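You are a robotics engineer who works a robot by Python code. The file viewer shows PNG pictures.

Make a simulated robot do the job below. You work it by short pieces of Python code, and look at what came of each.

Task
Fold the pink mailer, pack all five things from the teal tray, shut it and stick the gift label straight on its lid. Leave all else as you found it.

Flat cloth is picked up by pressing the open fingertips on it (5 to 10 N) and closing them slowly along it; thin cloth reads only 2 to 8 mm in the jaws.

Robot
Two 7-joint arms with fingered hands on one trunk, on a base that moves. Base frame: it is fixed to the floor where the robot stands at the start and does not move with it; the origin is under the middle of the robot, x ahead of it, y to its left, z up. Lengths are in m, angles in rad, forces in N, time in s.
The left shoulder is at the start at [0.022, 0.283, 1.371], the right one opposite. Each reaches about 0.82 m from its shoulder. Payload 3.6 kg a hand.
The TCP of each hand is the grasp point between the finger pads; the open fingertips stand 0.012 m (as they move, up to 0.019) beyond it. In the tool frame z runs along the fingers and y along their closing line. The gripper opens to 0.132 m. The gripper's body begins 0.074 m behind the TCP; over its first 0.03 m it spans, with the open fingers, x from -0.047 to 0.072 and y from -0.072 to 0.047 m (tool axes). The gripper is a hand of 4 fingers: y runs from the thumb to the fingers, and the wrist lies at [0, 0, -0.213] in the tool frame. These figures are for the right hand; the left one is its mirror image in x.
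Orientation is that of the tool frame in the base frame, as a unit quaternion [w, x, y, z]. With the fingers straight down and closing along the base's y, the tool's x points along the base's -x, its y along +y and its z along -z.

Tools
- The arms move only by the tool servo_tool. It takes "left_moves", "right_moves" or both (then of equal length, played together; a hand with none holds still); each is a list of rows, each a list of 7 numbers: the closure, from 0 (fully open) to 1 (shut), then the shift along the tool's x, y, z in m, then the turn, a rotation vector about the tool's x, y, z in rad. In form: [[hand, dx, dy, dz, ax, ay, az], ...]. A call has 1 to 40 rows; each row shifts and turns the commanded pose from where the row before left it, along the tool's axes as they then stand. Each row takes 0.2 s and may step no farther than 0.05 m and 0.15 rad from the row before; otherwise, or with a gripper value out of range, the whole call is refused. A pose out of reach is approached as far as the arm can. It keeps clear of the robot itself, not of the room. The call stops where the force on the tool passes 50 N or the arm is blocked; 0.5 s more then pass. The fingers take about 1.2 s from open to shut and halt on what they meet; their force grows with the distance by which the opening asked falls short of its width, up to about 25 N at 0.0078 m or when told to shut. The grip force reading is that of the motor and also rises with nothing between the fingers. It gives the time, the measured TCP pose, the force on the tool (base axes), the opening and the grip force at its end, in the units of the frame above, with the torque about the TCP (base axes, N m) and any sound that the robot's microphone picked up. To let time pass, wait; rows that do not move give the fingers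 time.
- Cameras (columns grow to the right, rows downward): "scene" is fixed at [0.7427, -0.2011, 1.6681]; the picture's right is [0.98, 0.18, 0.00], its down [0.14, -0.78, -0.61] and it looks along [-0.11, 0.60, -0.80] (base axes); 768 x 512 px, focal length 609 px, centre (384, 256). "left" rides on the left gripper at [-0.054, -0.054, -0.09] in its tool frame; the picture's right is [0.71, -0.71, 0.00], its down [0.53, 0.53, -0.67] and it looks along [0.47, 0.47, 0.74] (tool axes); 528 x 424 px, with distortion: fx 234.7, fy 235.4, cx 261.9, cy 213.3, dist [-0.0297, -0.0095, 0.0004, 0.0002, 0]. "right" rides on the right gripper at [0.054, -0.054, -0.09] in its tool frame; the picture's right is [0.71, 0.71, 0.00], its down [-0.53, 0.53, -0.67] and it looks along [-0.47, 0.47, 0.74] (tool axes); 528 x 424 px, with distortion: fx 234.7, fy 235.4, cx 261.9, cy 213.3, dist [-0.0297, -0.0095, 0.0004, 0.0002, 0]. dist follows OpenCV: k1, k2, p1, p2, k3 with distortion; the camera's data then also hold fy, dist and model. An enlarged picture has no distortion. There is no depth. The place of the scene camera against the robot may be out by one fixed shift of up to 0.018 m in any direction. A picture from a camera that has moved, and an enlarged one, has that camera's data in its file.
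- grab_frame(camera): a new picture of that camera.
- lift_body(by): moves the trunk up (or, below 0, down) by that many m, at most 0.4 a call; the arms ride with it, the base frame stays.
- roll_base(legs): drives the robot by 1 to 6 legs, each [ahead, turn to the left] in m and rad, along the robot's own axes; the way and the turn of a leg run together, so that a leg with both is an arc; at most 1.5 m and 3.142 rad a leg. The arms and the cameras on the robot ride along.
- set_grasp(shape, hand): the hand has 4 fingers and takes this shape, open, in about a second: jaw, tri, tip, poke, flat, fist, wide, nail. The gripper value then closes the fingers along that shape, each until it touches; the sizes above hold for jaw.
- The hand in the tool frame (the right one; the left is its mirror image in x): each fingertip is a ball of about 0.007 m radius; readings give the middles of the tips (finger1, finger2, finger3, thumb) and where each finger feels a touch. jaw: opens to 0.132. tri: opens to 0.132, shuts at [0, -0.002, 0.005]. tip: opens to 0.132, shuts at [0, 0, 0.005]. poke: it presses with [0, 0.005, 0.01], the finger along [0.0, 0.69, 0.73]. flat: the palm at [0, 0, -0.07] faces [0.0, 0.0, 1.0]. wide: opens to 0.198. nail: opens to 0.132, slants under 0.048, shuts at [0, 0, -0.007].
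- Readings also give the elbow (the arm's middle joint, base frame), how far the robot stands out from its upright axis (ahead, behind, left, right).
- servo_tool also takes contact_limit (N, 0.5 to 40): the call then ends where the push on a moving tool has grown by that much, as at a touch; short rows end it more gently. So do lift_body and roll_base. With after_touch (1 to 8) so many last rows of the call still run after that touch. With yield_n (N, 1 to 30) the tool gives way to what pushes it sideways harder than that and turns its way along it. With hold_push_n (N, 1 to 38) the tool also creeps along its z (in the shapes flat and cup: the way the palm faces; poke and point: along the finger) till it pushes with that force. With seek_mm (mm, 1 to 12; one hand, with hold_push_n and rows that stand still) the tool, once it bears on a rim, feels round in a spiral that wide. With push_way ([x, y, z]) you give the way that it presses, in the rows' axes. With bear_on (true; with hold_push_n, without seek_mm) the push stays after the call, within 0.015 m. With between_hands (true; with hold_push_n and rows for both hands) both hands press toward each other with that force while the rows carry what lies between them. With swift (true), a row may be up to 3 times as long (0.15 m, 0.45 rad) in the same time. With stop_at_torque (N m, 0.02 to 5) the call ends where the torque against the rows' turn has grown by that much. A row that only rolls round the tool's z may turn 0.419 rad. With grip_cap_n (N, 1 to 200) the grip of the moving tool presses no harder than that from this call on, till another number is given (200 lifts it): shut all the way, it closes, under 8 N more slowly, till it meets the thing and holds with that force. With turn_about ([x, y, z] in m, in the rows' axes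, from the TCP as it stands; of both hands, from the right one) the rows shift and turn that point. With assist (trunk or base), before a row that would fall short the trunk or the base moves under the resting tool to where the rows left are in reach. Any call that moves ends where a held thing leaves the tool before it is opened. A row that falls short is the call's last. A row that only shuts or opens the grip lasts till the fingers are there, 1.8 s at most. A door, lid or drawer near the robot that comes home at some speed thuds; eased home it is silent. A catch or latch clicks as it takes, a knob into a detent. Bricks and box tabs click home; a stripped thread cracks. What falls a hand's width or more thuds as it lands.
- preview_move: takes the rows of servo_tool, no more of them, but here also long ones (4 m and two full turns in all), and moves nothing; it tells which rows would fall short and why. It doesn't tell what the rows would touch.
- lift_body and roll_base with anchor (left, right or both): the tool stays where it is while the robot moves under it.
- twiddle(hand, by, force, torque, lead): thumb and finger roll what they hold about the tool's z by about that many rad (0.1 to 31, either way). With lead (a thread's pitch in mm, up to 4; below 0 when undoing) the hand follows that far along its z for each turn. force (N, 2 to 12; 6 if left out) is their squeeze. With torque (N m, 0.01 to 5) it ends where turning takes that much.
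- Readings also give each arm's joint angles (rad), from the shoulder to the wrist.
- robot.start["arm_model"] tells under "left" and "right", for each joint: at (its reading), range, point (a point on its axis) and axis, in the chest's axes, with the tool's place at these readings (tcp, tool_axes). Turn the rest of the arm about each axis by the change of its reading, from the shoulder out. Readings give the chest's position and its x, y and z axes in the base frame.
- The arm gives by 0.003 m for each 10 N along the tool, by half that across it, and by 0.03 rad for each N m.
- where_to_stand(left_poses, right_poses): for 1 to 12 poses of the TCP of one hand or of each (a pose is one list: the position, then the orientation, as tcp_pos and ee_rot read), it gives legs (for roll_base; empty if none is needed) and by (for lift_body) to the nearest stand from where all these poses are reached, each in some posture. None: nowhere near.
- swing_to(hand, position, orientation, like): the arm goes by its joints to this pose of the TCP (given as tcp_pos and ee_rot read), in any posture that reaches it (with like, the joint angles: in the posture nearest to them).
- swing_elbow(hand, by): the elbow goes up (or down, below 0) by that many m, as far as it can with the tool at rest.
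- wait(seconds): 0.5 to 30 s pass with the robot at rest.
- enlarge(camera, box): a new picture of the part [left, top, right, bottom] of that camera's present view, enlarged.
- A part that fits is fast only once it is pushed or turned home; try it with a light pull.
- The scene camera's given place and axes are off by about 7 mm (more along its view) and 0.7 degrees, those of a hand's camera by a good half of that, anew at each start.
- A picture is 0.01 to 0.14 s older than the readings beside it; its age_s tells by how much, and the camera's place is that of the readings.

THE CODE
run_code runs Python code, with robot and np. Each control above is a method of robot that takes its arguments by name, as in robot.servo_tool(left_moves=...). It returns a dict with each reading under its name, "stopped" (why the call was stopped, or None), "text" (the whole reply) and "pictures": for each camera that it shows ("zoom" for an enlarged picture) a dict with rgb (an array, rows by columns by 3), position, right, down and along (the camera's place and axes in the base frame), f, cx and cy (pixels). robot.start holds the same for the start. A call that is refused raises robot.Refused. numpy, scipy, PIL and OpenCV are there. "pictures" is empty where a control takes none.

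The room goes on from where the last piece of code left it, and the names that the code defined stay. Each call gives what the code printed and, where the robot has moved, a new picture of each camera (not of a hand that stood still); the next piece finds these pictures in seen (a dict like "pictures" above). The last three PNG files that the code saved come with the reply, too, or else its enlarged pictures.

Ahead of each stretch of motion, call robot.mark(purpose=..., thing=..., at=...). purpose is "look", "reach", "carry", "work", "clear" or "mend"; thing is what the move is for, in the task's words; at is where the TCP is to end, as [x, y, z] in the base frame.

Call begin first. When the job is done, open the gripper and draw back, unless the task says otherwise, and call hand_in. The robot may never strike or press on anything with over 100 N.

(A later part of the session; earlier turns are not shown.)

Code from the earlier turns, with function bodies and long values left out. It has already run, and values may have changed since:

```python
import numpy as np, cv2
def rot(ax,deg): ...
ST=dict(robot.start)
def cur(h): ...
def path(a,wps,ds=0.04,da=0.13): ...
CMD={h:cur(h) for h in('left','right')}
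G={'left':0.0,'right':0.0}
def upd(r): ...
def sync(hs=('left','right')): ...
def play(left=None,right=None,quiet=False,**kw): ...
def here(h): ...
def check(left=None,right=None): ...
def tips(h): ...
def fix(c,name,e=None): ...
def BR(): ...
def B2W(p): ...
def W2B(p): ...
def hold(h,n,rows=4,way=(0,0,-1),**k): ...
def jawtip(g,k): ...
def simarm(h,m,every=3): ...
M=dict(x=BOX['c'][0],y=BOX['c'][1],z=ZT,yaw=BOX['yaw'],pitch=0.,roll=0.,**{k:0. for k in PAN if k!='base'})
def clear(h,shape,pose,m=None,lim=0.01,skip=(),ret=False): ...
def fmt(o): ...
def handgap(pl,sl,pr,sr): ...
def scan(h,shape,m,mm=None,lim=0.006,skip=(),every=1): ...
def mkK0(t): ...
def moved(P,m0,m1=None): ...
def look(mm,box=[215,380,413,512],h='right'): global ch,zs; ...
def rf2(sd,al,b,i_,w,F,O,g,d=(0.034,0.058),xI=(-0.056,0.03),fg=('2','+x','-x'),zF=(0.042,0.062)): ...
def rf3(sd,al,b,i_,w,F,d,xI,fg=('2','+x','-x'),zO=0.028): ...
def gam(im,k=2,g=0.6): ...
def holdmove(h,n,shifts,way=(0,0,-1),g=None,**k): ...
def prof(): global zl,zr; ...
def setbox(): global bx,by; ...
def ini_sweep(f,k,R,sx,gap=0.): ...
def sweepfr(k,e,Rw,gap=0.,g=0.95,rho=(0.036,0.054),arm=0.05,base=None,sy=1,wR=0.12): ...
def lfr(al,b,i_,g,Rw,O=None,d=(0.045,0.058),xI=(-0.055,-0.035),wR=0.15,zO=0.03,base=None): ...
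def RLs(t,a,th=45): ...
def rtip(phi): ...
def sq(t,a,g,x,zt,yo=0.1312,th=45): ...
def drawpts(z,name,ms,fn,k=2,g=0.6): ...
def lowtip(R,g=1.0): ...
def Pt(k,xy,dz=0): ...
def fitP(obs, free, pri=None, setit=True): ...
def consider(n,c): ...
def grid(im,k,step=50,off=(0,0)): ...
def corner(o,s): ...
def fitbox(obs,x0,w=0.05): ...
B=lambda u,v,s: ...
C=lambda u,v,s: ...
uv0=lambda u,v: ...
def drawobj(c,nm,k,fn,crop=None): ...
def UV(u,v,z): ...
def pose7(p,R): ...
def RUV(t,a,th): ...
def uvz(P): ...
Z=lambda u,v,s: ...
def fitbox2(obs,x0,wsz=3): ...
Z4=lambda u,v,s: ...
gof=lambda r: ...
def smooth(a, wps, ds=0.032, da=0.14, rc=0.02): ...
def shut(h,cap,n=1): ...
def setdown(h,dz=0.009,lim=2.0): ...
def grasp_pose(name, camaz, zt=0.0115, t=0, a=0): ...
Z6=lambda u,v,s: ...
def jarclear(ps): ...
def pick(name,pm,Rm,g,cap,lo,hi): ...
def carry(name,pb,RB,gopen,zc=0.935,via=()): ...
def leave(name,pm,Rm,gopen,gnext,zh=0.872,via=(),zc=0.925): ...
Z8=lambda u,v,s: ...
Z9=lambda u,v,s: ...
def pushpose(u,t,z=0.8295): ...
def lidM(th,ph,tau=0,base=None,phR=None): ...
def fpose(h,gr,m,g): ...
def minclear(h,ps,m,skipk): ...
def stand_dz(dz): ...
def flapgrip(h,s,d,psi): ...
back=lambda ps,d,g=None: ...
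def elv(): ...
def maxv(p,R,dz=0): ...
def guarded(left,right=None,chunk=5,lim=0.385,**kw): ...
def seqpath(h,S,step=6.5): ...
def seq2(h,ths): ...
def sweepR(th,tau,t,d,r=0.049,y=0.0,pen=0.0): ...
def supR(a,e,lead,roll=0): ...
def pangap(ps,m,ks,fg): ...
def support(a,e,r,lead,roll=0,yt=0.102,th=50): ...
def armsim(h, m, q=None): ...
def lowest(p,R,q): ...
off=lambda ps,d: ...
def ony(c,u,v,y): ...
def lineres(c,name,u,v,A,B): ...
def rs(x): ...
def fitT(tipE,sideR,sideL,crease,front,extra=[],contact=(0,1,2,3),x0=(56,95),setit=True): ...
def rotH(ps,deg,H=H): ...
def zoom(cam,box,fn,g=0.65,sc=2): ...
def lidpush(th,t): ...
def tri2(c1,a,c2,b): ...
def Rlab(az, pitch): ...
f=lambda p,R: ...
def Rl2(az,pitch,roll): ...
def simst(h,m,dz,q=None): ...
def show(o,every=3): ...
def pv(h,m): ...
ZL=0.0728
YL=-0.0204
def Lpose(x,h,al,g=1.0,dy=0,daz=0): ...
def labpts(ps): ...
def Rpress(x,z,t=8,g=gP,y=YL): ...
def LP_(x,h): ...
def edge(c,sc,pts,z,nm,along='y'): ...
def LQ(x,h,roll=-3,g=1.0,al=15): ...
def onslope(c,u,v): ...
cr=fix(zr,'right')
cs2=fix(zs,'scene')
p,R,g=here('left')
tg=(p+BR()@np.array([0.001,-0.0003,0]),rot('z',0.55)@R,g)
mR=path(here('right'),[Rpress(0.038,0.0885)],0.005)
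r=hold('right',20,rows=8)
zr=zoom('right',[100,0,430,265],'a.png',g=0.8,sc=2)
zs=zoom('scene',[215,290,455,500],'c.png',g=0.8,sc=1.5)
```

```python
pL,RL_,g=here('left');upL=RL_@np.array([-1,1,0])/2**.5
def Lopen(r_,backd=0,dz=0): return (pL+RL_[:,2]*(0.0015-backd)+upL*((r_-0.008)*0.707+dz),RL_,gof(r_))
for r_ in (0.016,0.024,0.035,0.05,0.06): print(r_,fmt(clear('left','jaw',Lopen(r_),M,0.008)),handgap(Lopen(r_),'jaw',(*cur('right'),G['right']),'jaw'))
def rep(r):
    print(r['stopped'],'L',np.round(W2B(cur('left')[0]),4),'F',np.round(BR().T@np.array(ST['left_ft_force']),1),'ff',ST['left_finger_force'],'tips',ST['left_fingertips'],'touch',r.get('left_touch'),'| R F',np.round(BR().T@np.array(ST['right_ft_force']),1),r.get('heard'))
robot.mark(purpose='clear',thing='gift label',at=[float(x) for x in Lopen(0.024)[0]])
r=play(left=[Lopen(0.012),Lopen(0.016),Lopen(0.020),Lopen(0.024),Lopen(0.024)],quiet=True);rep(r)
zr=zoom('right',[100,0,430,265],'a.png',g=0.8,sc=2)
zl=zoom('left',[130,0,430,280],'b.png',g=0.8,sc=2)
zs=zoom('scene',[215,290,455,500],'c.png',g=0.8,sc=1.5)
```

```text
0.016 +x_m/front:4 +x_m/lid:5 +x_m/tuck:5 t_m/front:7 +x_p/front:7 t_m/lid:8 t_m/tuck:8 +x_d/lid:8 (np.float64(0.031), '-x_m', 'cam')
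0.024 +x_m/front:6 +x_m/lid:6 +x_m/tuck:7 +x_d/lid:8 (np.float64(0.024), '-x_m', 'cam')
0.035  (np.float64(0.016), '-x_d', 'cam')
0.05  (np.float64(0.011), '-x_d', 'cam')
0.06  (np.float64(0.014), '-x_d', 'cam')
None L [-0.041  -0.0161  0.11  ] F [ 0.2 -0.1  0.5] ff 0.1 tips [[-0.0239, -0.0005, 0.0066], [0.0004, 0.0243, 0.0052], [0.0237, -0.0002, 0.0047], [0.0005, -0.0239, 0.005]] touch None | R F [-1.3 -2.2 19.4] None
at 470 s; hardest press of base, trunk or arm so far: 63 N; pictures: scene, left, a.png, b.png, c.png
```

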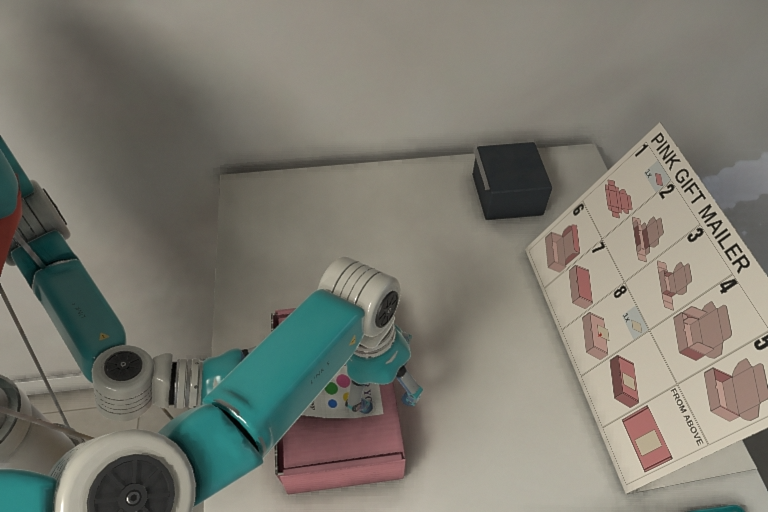

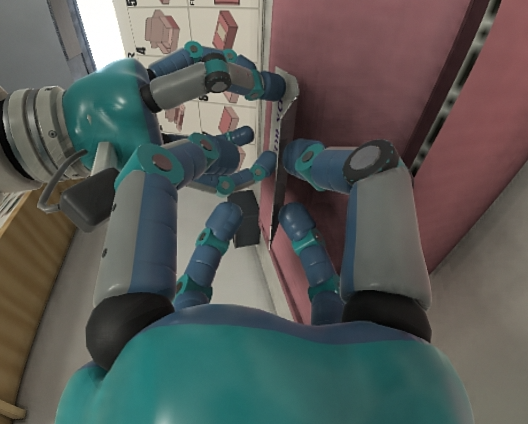

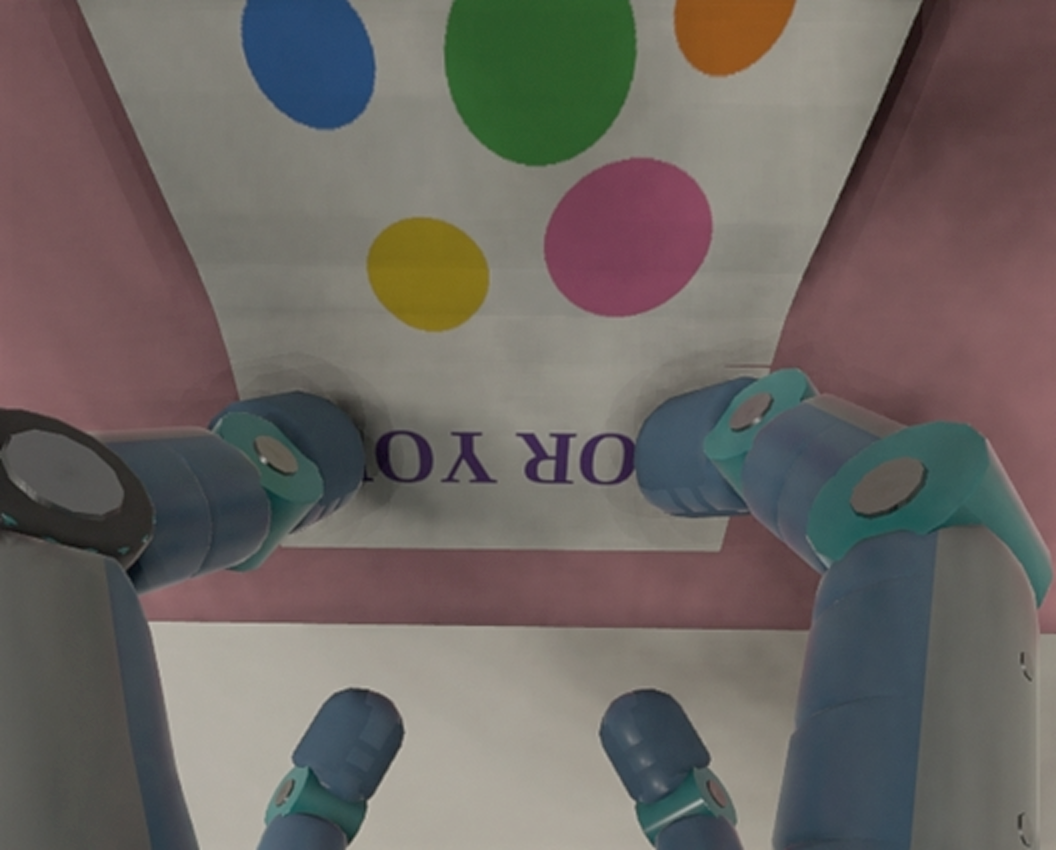

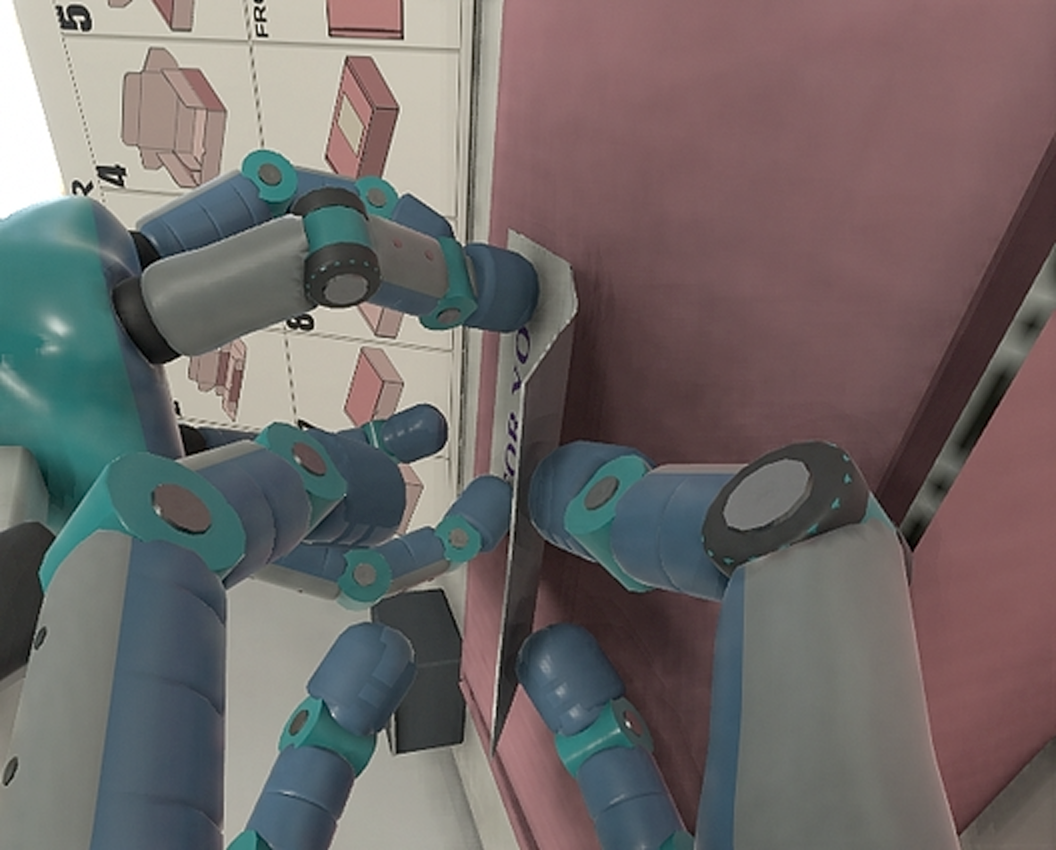

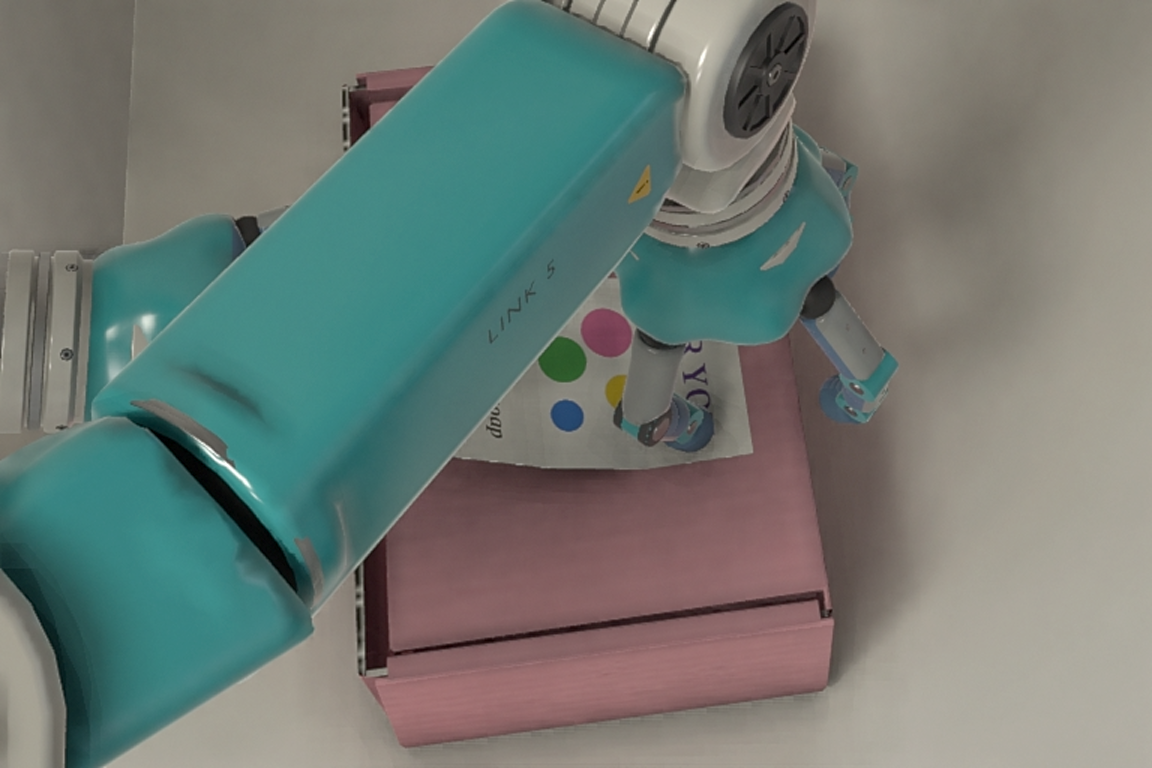

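```python
mL=[Lopen(0.024,d) for d in (0.006,0.012,0.018,0.024,0.030,0.035)]
print([fmt(clear('left','jaw',x,M,0.006)) for x in mL])
if check(left=mL):
    r=play(left=mL,contact_limit=2.5,quiet=True);rep(r)
zr=zoom('right',[100,0,430,265],'a.png',g=0.8,sc=2)
zl=zoom('left',[130,0,430,280],'b.png',g=0.8,sc=2)
zs=zoom('scene',[215,290,455,500],'c.png',g=0.8,sc=1.5)
```

```text
['', '', '', '', '', '']
PREVIEW: every row is in reach
None L [-0.0741 -0.0167  0.1191] F [ 0.1 -0.3  0. ] ff 0.1 tips [[-0.0239, -0.0005, 0.0066], [0.0004, 0.0243, 0.0052], [0.0237, -0.0002, 0.0047], [0.0005, -0.0239, 0.005]] touch None | R F [-1.9 -1.7 19.6] None
at 471 s; hardest press of base, trunk or arm so far: 63 N; pictures: scene, left, a.png, b.png, c.png
```

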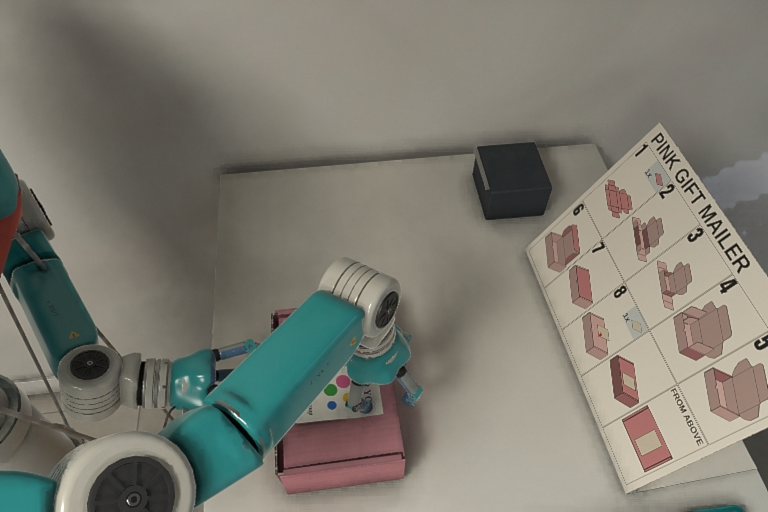

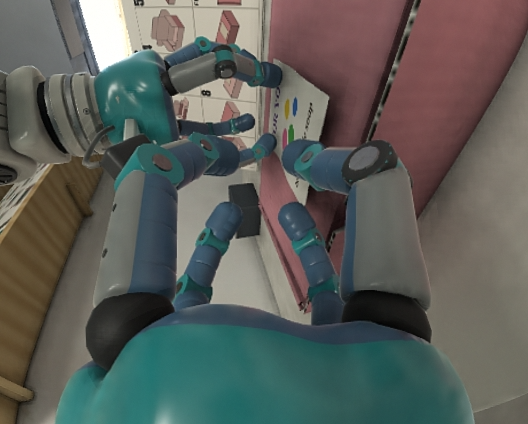

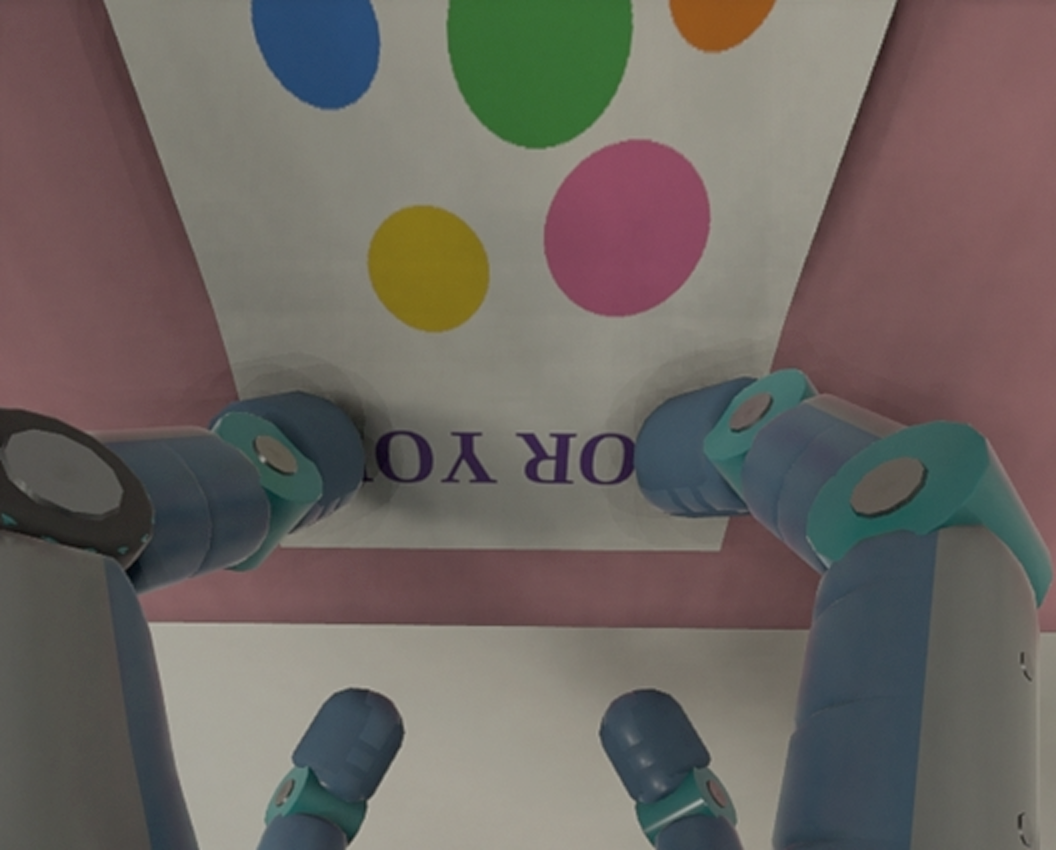

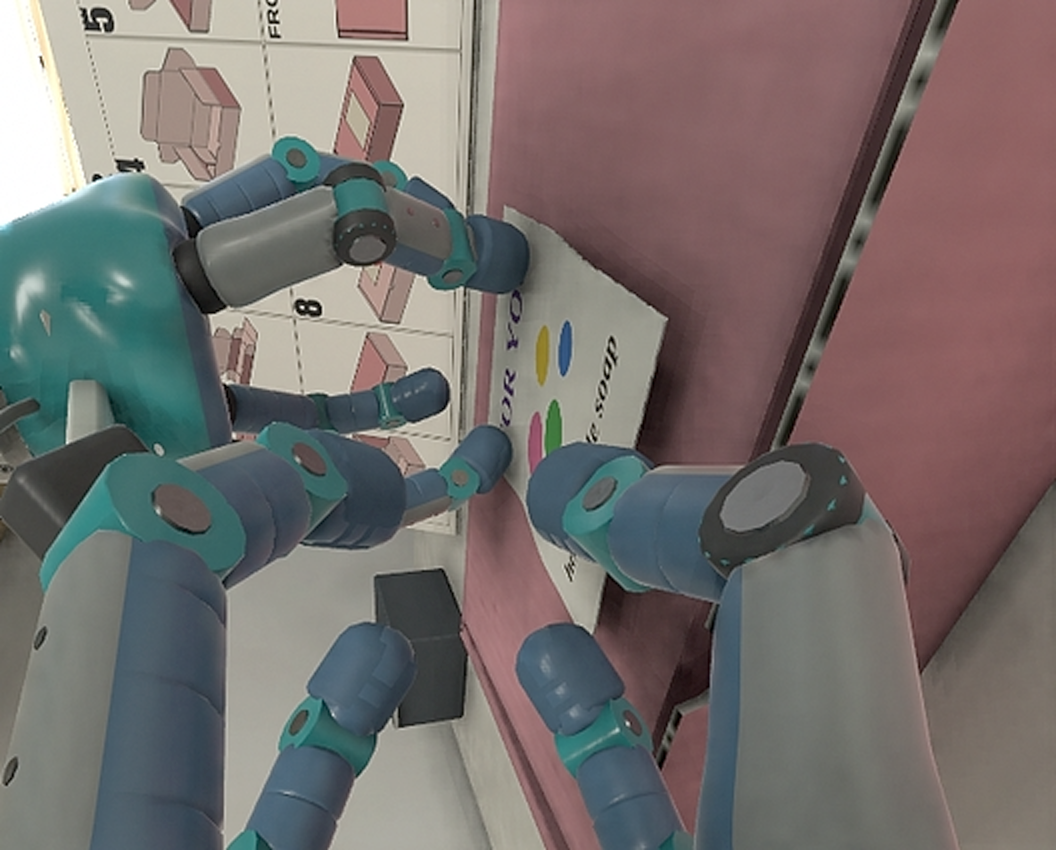

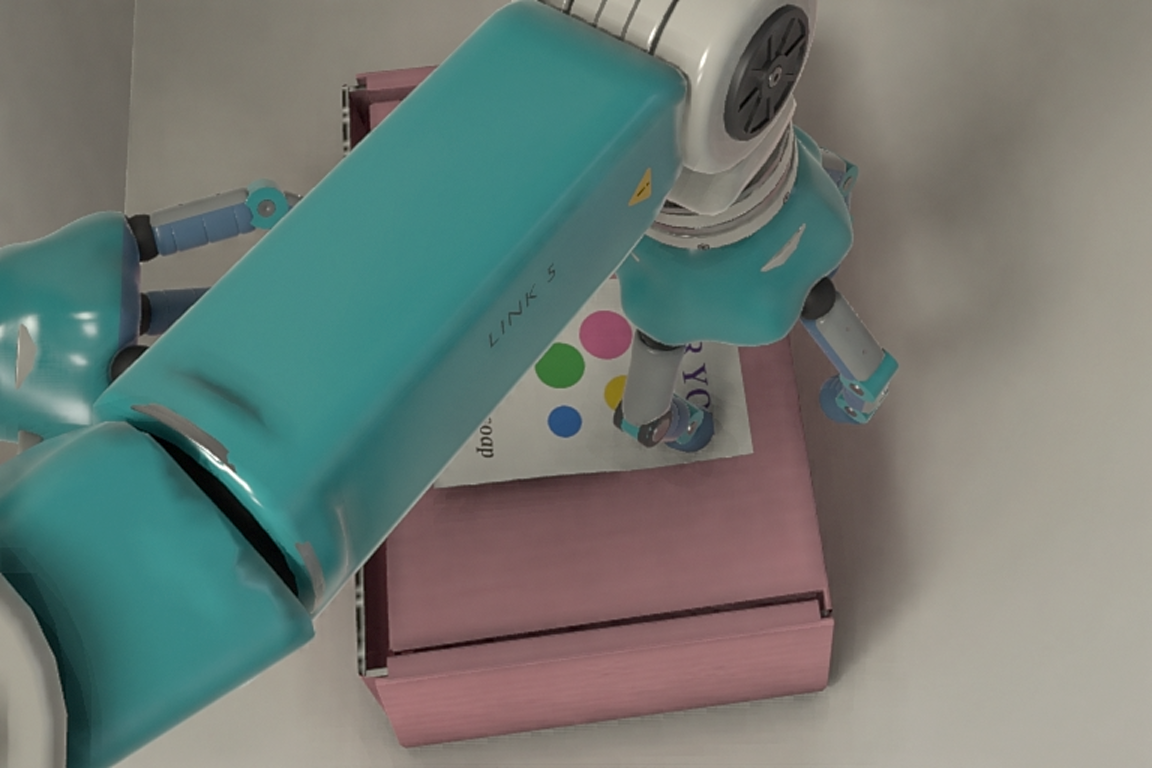

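```python
sync(('right',))
LW=(B2W([-0.03,0.20,0.19]),Rl2(8,15,90),gof(0.03))
Lp=here('left')
mL=smooth(Lp,[off(Lp,(-0.008,0.03,0.025)),LW],0.035,0.12,0.02)
scan('left','jaw',mL,M,0.01);simarm('left',mL,2)
RD=RLs(0,0,-90);gD=gof(0.023)
def Dp(x,z): return (B2W([x,YL+0.0005,z])-RD[:,2]*0.005,RD,gD)
Rp=here('right')
mR=[Rp]*2+[off(Rp,(0,0,0.012))]+smooth(off(Rp,(0,0,0.012)),[Dp(0.032,0.108),Dp(0.029,0.090)],0.012,0.14,0.006)
print(len(mL),len(mR));N_=max(len(mL),len(mR));a_=mL+[mL[-1]]*(N_-len(mL));b_=mR+[mR[-1]]*(N_-len(mR))
print([handgap(a,'jaw',b,'jaw')[0] for a,b in zip(a_,b_)],handgap(LW,'jaw',Dp(-0.03,0.08),'jaw'))
for ps in mR: print(np.round(min(W2B(ps[0]+ps[1]@jawtip(ps[2],k))[2] for k in('t','2','+x','-x')),4),end=' ')
simarm('right',mR+[Dp(0.029,0.08),Dp(-0.03,0.08)],3);check(left=mL,right=mR+[Dp(0.029,0.08),Dp(0,0.08),Dp(-0.03,0.08)])
```

```text
0 [-0.04 -0.01 -1.03  1.66 -1.27 -1.08  2.17] e0.0000 elbow u0.202 v0.208 z1.018
2 [-0.08  0.13 -0.95  1.88 -1.16 -1.07  2.06] e0.0000 elbow u0.191 v0.251 z1.017
4 [-0.09  0.25 -0.85  2.01 -1.04 -1.05  1.99] e0.0000 elbow u0.189 v0.292 z1.022
6 [-0.09  0.38 -0.73  2.11 -0.9  -1.04  1.95] e0.0000 elbow u0.191 v0.334 z1.033
7 [-0.09  0.41 -0.71  2.12 -0.88 -1.04  1.94] e0.0000 elbow u0.191 v0.341 z1.035
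8 11
[np.float64(0.025), np.float64(0.026), np.float64(0.044), np.float64(0.073), np.float64(0.096), np.float64(0.119), np.float64(0.138), np.float64(0.141), np.float64(0.14), np.float64(0.14), np.float64(0.14)] (np.float64(0.101), 'cam', 'body')
0.0809 0.0809 0.0929 0.0948 0.0972 0.0999 0.1025 0.1052 0.1054 0.0935 0.09 0 [ 1.07 -0.02 -1.01  0.74  0.83 -1.32  0.07] e0.0001 elbow u0.478 v-0.250 z1.187
3 [ 1.08  0.02 -1.01  0.81  0.85 -1.37  0.  ] e0.0001 elbow u0.482 v-0.258 z1.189
6 [ 1.09  0.05 -1.05  0.87  0.95 -1.42 -0.37] e0.0000 elbow u0.485 v-0.266 z1.192
9 [ 1.09  0.04 -1.09  0.86  1.   -1.42 -0.65] e0.0000 elbow u0.484 v-0.265 z1.191
12 [ 0.97  0.14 -1.14  1.2   0.93 -1.49 -0.45] e0.0000 elbow u0.472 v-0.303 z1.161
PREVIEW: every row is in reach
at 471 s; hardest press of base, trunk or arm so far: 63 N; pictures: scene
```

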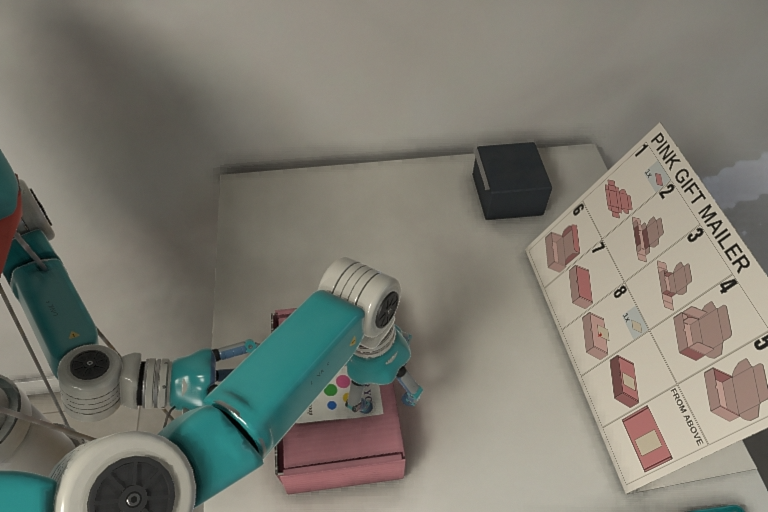

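```python
robot.mark(purpose='clear',thing='gift label',at=[float(x) for x in LW[0]])
mR=[Rp]*4+[off(Rp,(0,0,0.008)),off(Rp,(0,0,0.017)),off(Rp,(0,0,0.026)),off(Rp,(0,0,0.030))]
if check(left=mL,right=mR):
    ok=guarded(mL,mR,chunk=40,lim=0.38);sync(('right',))
    print(np.round([W2B(t) for t in tips('right')],4))
zr=zoom('right',[100,0,430,265],'a.png',g=0.8,sc=2)
zs=zoom('scene',[215,290,455,500],'c.png',g=0.8,sc=1.5)
```

```text
PREVIEW: every row is in reach
0 elbow v 0.345 [-0.098, 0.412, -0.71, 2.129, -0.885, -1.04, 1.95] None []
t 474.2 stopped: None
left p [0.5262, 0.3381, 1.011] F [-0.1, 0.7, 0.5] T [0.01, 0.01, 0.01] gap 0.0442 ff 0.0 q [-0.098, 0.412, -0.71, 2.129, -0.885, -1.04, 1.95] elbow [0.0853 0.3855 1.0378] v=0.345
right p [0.6879, 0.1554, 0.9316] F [0.2, 0.6, -0.5] T [0.0, -0.03, 0.0] gap 0.0618 ff 0.0 q [1.07, 0.04, -1.004, 0.881, 0.815, -1.391, 0.127] elbow [ 0.5394 -0.1165  1.1854] v=-0.267
  > left joints allow a turn about the tool's z of: [6.283, -1.571]
  > right joints allow a turn about the tool's z of: [2.967, -3.142]
  > hardest press of base, trunk or arm so far: 63 N
  > stops so far: 1
[[ 0.0388  0.0059  0.1015]
 [ 0.0919  0.0051  0.1089]
 [ 0.0911 -0.0475  0.1087]
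 [ 0.0394 -0.0479  0.1005]]
at 474 s; hardest press of base, trunk or arm so far: 63 N; pictures: scene, right, left, a.png, c.png
```

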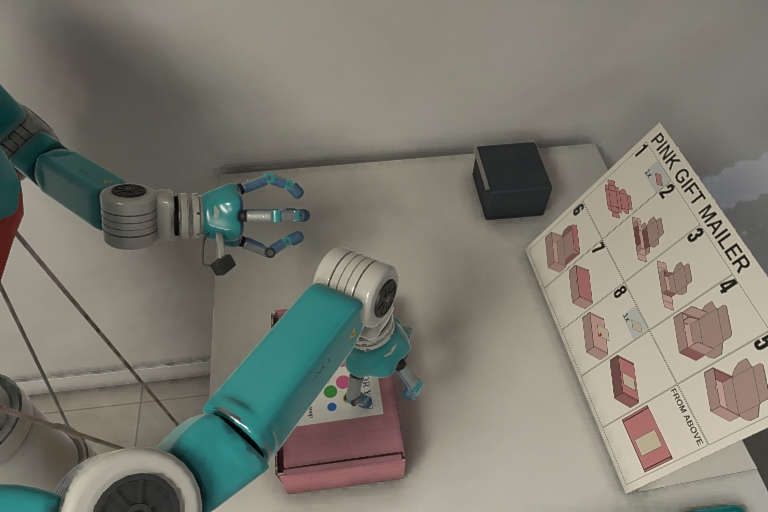

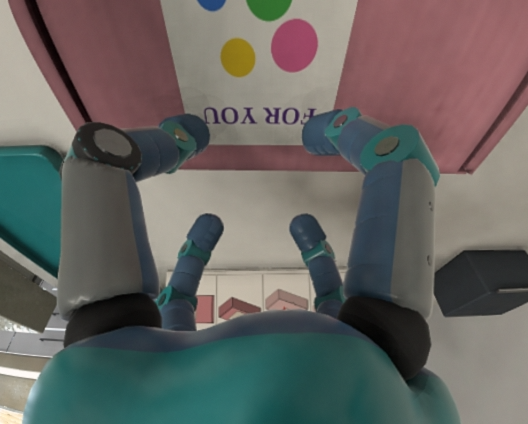

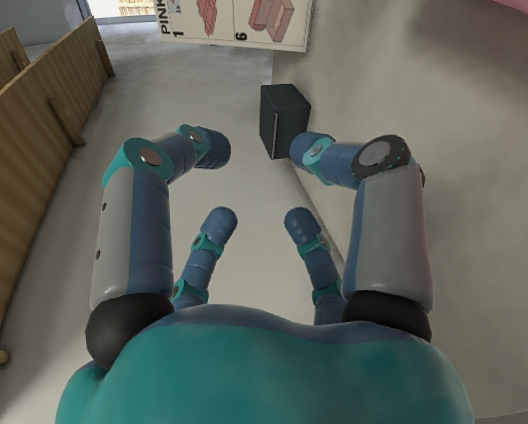

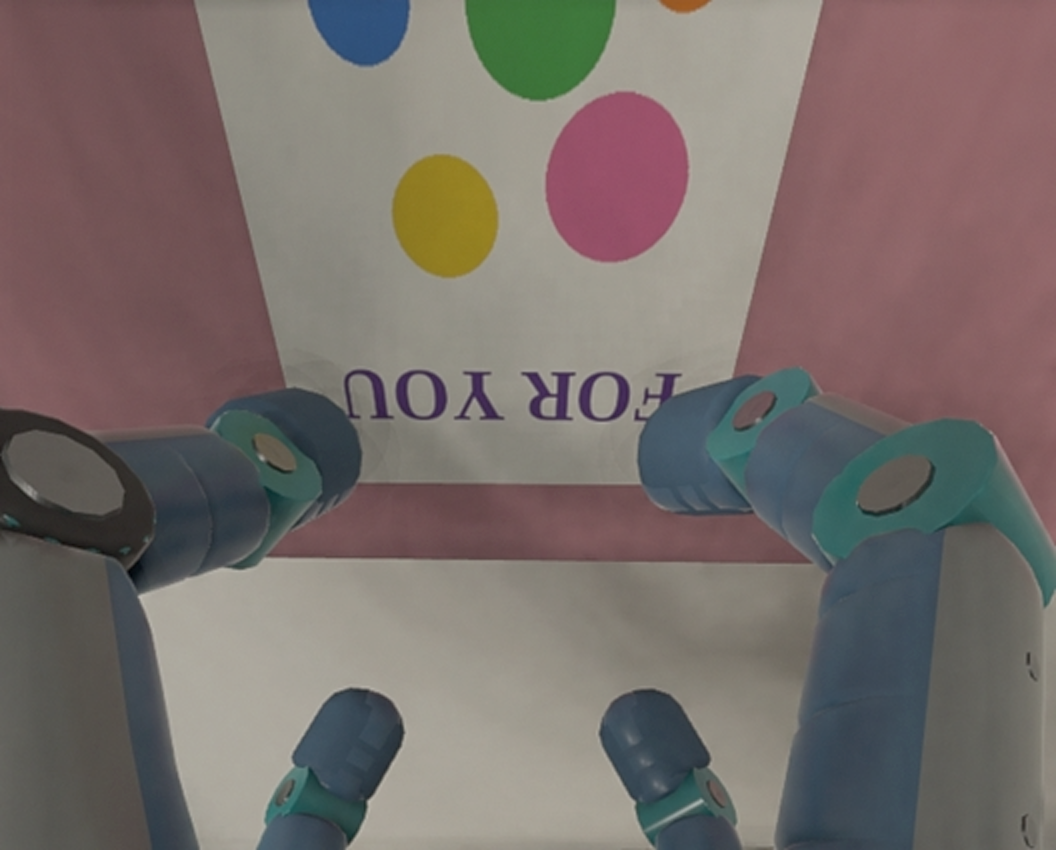

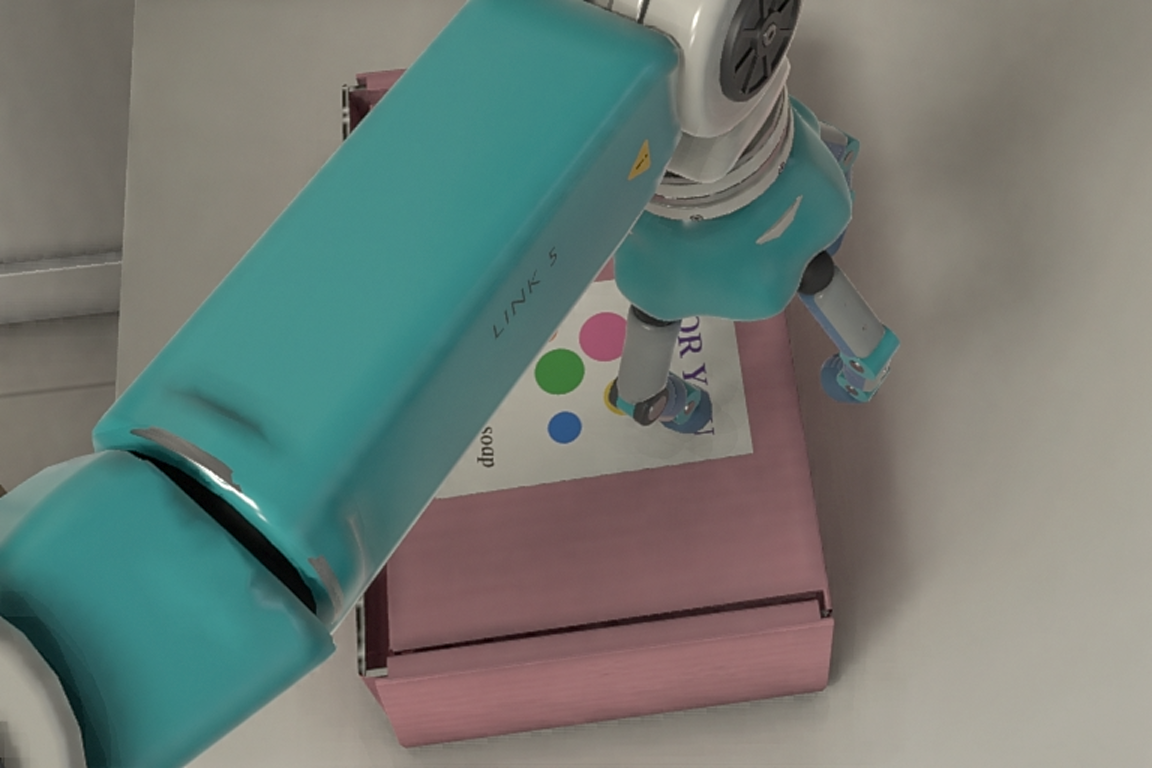

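```python
cr=fix(zr,'right');cs2=fix(zs,'scene')
edge(cs2,1.5,((437,498),(753,453)),0.0735,'S label right','x');edge(cs2,1.5,((389,651),(823,591)),0.0728,'S lid right','x')
edge(cs2,1.5,((734,322),(753,453)),0.0735,'S far')
edge(cr,2,((194,0),(287,386)),0.0735,'R label right','x');edge(cr,2,((822,0),(735,376)),0.0735,'R label left','x')
edge(cr,2,((365,482),(635,485)),0.0735,'R far');edge(cr,2,((290,557),(800,563)),0.0728,'R back')
mR=smooth(here('right'),[Dp(0.032,0.104),Dp(0.029,0.088)],0.014,0.14,0.006)
for ps in mR: print(np.round(min(W2B(ps[0]+ps[1]@jawtip(ps[2],k))[2] for k in('t','2','+x','-x')),4),end=' ')
```

```text
S label right [-0.0539 -0.0589  0.0735] [ 0.0588 -0.058   0.0735] angle 0.44
S lid right [-0.0731 -0.1101  0.0728] [ 0.0755 -0.1106  0.0728] angle -0.17
S far [ 0.0591 -0.0064  0.0735] [ 0.0588 -0.058   0.0735] angle -0.38
R label right [-0.0079 -0.0569  0.0735] [ 0.0392 -0.0574  0.0735] angle -0.62
R label left [-0.0085  0.0174  0.0735] [0.037  0.0183 0.0735] angle 1.17
R far [ 0.058  -0.0472  0.0735] [0.0584 0.0044 0.0735] angle -0.45
R back [ 0.0769 -0.0662  0.0728] [0.0781 0.0426 0.0728] angle -0.63
0.1017 0.1021 0.1026 0.103 0.1035 0.1028 0.0931 0.088
at 474 s; hardest press of base, trunk or arm so far: 63 N; pictures: none, as the robot has not moved
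```

```python
mR=smooth(here('right'),[Dp(0.033,0.103),Dp(0.031,0.087)],0.014,0.14,0.006)
robot.mark(purpose='work',thing='gift label: press it on',at=[float(x) for x in Dp(-0.027,0.081)[0]])
def pr():
    R=CMD['right'][1]
    r=upd(robot.servo_tool(right_moves=[[G['right'],0,0,0,0,0,0]]*7,hold_push_n=24,push_way=[float(x) for x in R.T@np.array([0,0,-1.])]));CMD['right']=cur('right')
    print(r['stopped'],ST['right_ft_force'],np.round([W2B(t) for t in tips('right')],4).tolist(),r.get('right_touch'),r.get('heard'));return r
if check(right=mR):
    r=play(right=mR,quiet=True)
    r=pr()
    for k in range(2):
        if r['stopped']: break
        Rp=here('right')
        r=play(right=[off(Rp,d) for d in ((0,0,0.012),(0,0,0.020),(-0.015,0,0.021),(-0.028,0,0.019),(-0.029,0,0.015))],quiet=True);sync(('right',))
        print('moved',r['stopped'],ST['right_ft_force'],np.round(W2B(cur('right')[0]),4))
        if not r['stopped']: r=pr()
zr=zoom('right',[100,0,430,265],'a.png',g=0.8,sc=2)
zs=zoom('scene',[215,290,455,500],'c.png',g=0.8,sc=1.5)
```

```text
PREVIEW: every row is in reach
None [-0.9, -4.7, 26.5] [[0.0098, -0.0195, 0.0804], [0.0327, 0.0013, 0.082], [0.0534, -0.0197, 0.0819], [0.0332, -0.0421, 0.0817]] [[0.0222, 0.0005, 0.0129], [-0.003, 0.0214, 0.0128], [-0.02, 0.0011, 0.0128], [-0.0029, -0.0243, 0.0126]] None
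moved None [0.2, -0.6, 1.1] [ 0.0036 -0.0211  0.0893]
None [0.5, -2.0, 24.8] [[-0.0153, -0.0198, 0.0807], [0.0032, -0.0019, 0.0812], [0.0218, -0.0198, 0.0817], [0.0035, -0.0397, 0.0806]] [[0.0181, 0.0031, 0.0108], [-0.0042, 0.0167, 0.0117], [-0.0168, 0.0023, 0.0107], [-0.003, -0.0204, 0.0113]] None
moved None [0.4, 0.0, -0.9] [-0.0252 -0.0215  0.0867]
None [-0.9, -4.3, 27.2] [[-0.048, -0.0198, 0.0788], [-0.0252, 0.0014, 0.0789], [-0.0037, -0.0202, 0.0799], [-0.0257, -0.0432, 0.0791]] [None, [-0.0032, 0.0212, 0.0126], [-0.021, 0.0, 0.0119], [-0.0027, -0.0236, 0.0126]] None
at 485 s; hardest press of base, trunk or arm so far: 63 N; pictures: scene, right, a.png, c.png
```

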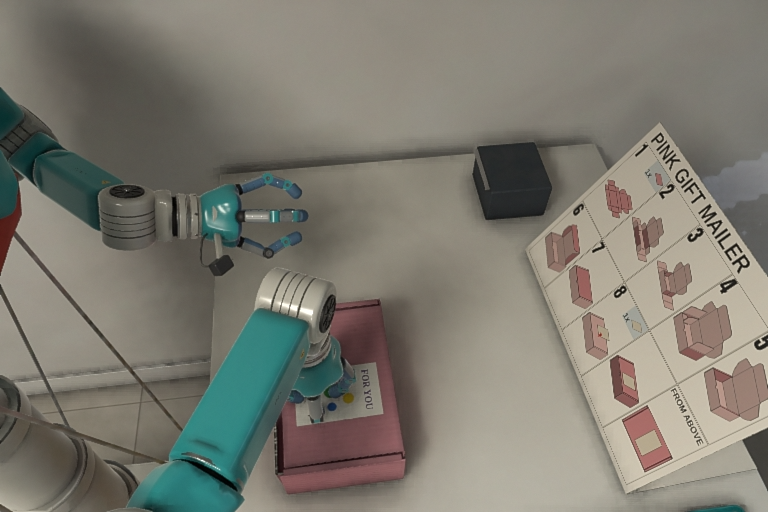

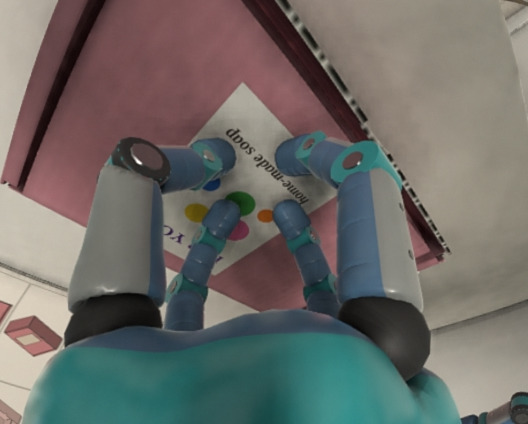

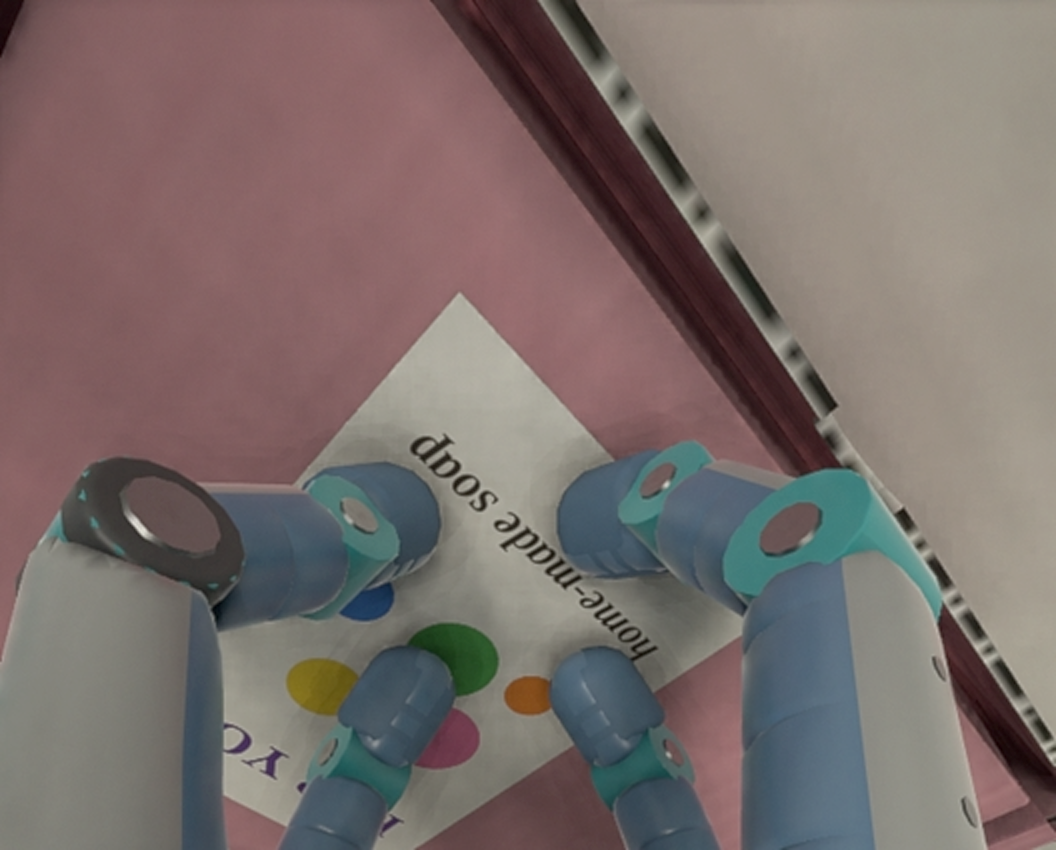

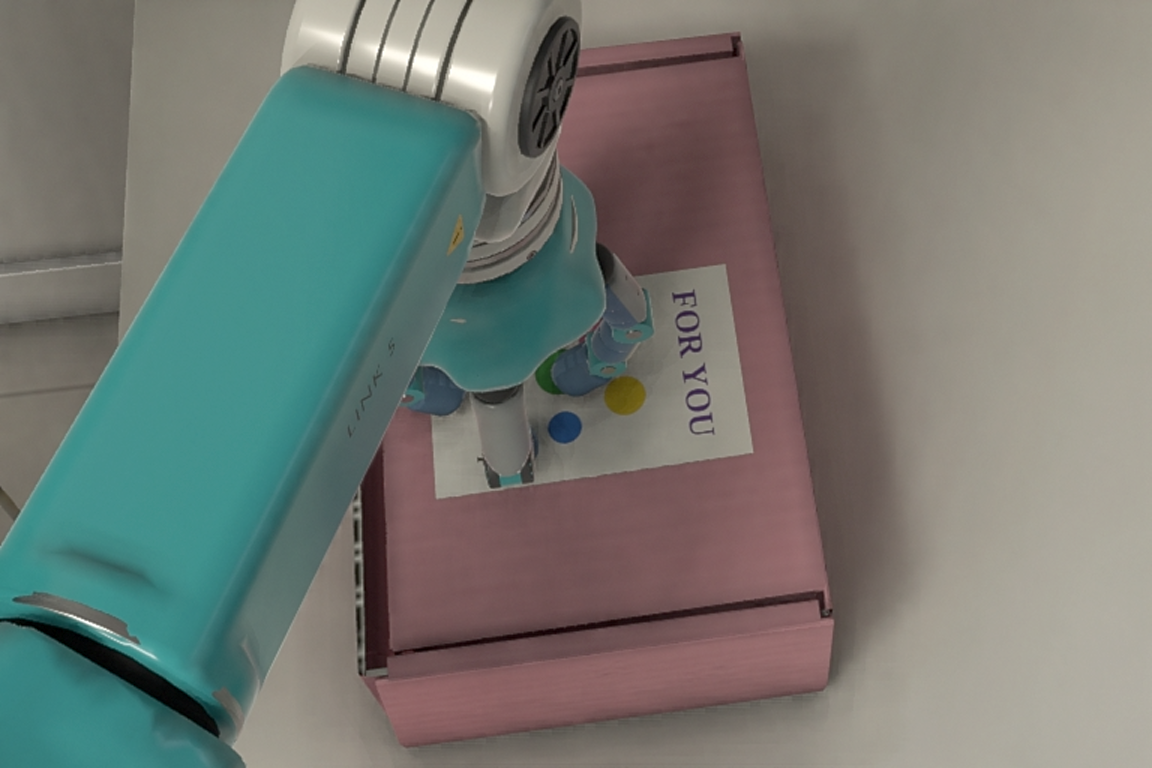

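```python
RS=RLs(0.8,0,-135);gS=gof(0.021)
def Sp(x,y,z): return (B2W([0.002+x,-0.020+y,z])-RS[:,2]*0.005,RS,gS)
Rp=here('right')
r=play(right=[off(Rp,(0,0,0.012)),off(Rp,(0,0,0.021))],quiet=True);sync(('right',))
mR=smooth(here('right'),[Sp(-0.034,-0.014,0.093),Sp(-0.035,-0.016,0.086)],0.012,0.15,0.004)
robot.mark(purpose='work',thing='gift label: rub its edges down',at=[float(x) for x in Sp(-0.035,0.016,0.081)[0]])
def rub(shifts,n=16):
    R=CMD['right'][1];g=G['right']
    r=upd(robot.servo_tool(right_moves=[[float(g)]+[float(x) for x in R.T@(BR()@np.array(d,float))]+[0,0,0] for d in shifts],hold_push_n=n,push_way=[float(x) for x in R.T@np.array([0,0,-1.])]));CMD['right']=cur('right')
    print(r['stopped'],np.round(BR().T@np.array(ST['right_ft_force']),1),np.round([W2B(t) for t in tips('right')],4).tolist(),[t is not None for t in r.get('right_touch') or []],r.get('heard'));return r
if check(right=mR):
    r=play(right=mR,quiet=True);print(r['stopped'],np.round([W2B(t) for t in tips('right')],4).tolist())
    r=rub([(0,0,0)]*5+[(0,0.004,0)]*2)
zr=zoom('right',[100,0,430,265],'a.png',g=0.8,sc=2)
zs=zoom('scene',[215,290,455,500],'c.png',g=0.8,sc=1.5)
```

```text
PREVIEW: every row is in reach
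None [[-0.0475, -0.0218, 0.0872], [-0.0178, -0.0216, 0.0855], [-0.0184, -0.0507, 0.087], [-0.0473, -0.0511, 0.0873]]
None [-0.5 -6.7 16.1] [[-0.0472, -0.0171, 0.0788], [-0.0195, -0.0165, 0.0797], [-0.0191, -0.0444, 0.0798], [-0.0479, -0.0449, 0.0798]] [True, True, True, True] None
at 489 s; hardest press of base, trunk or arm so far: 63 N; pictures: scene, right, a.png, c.png
```

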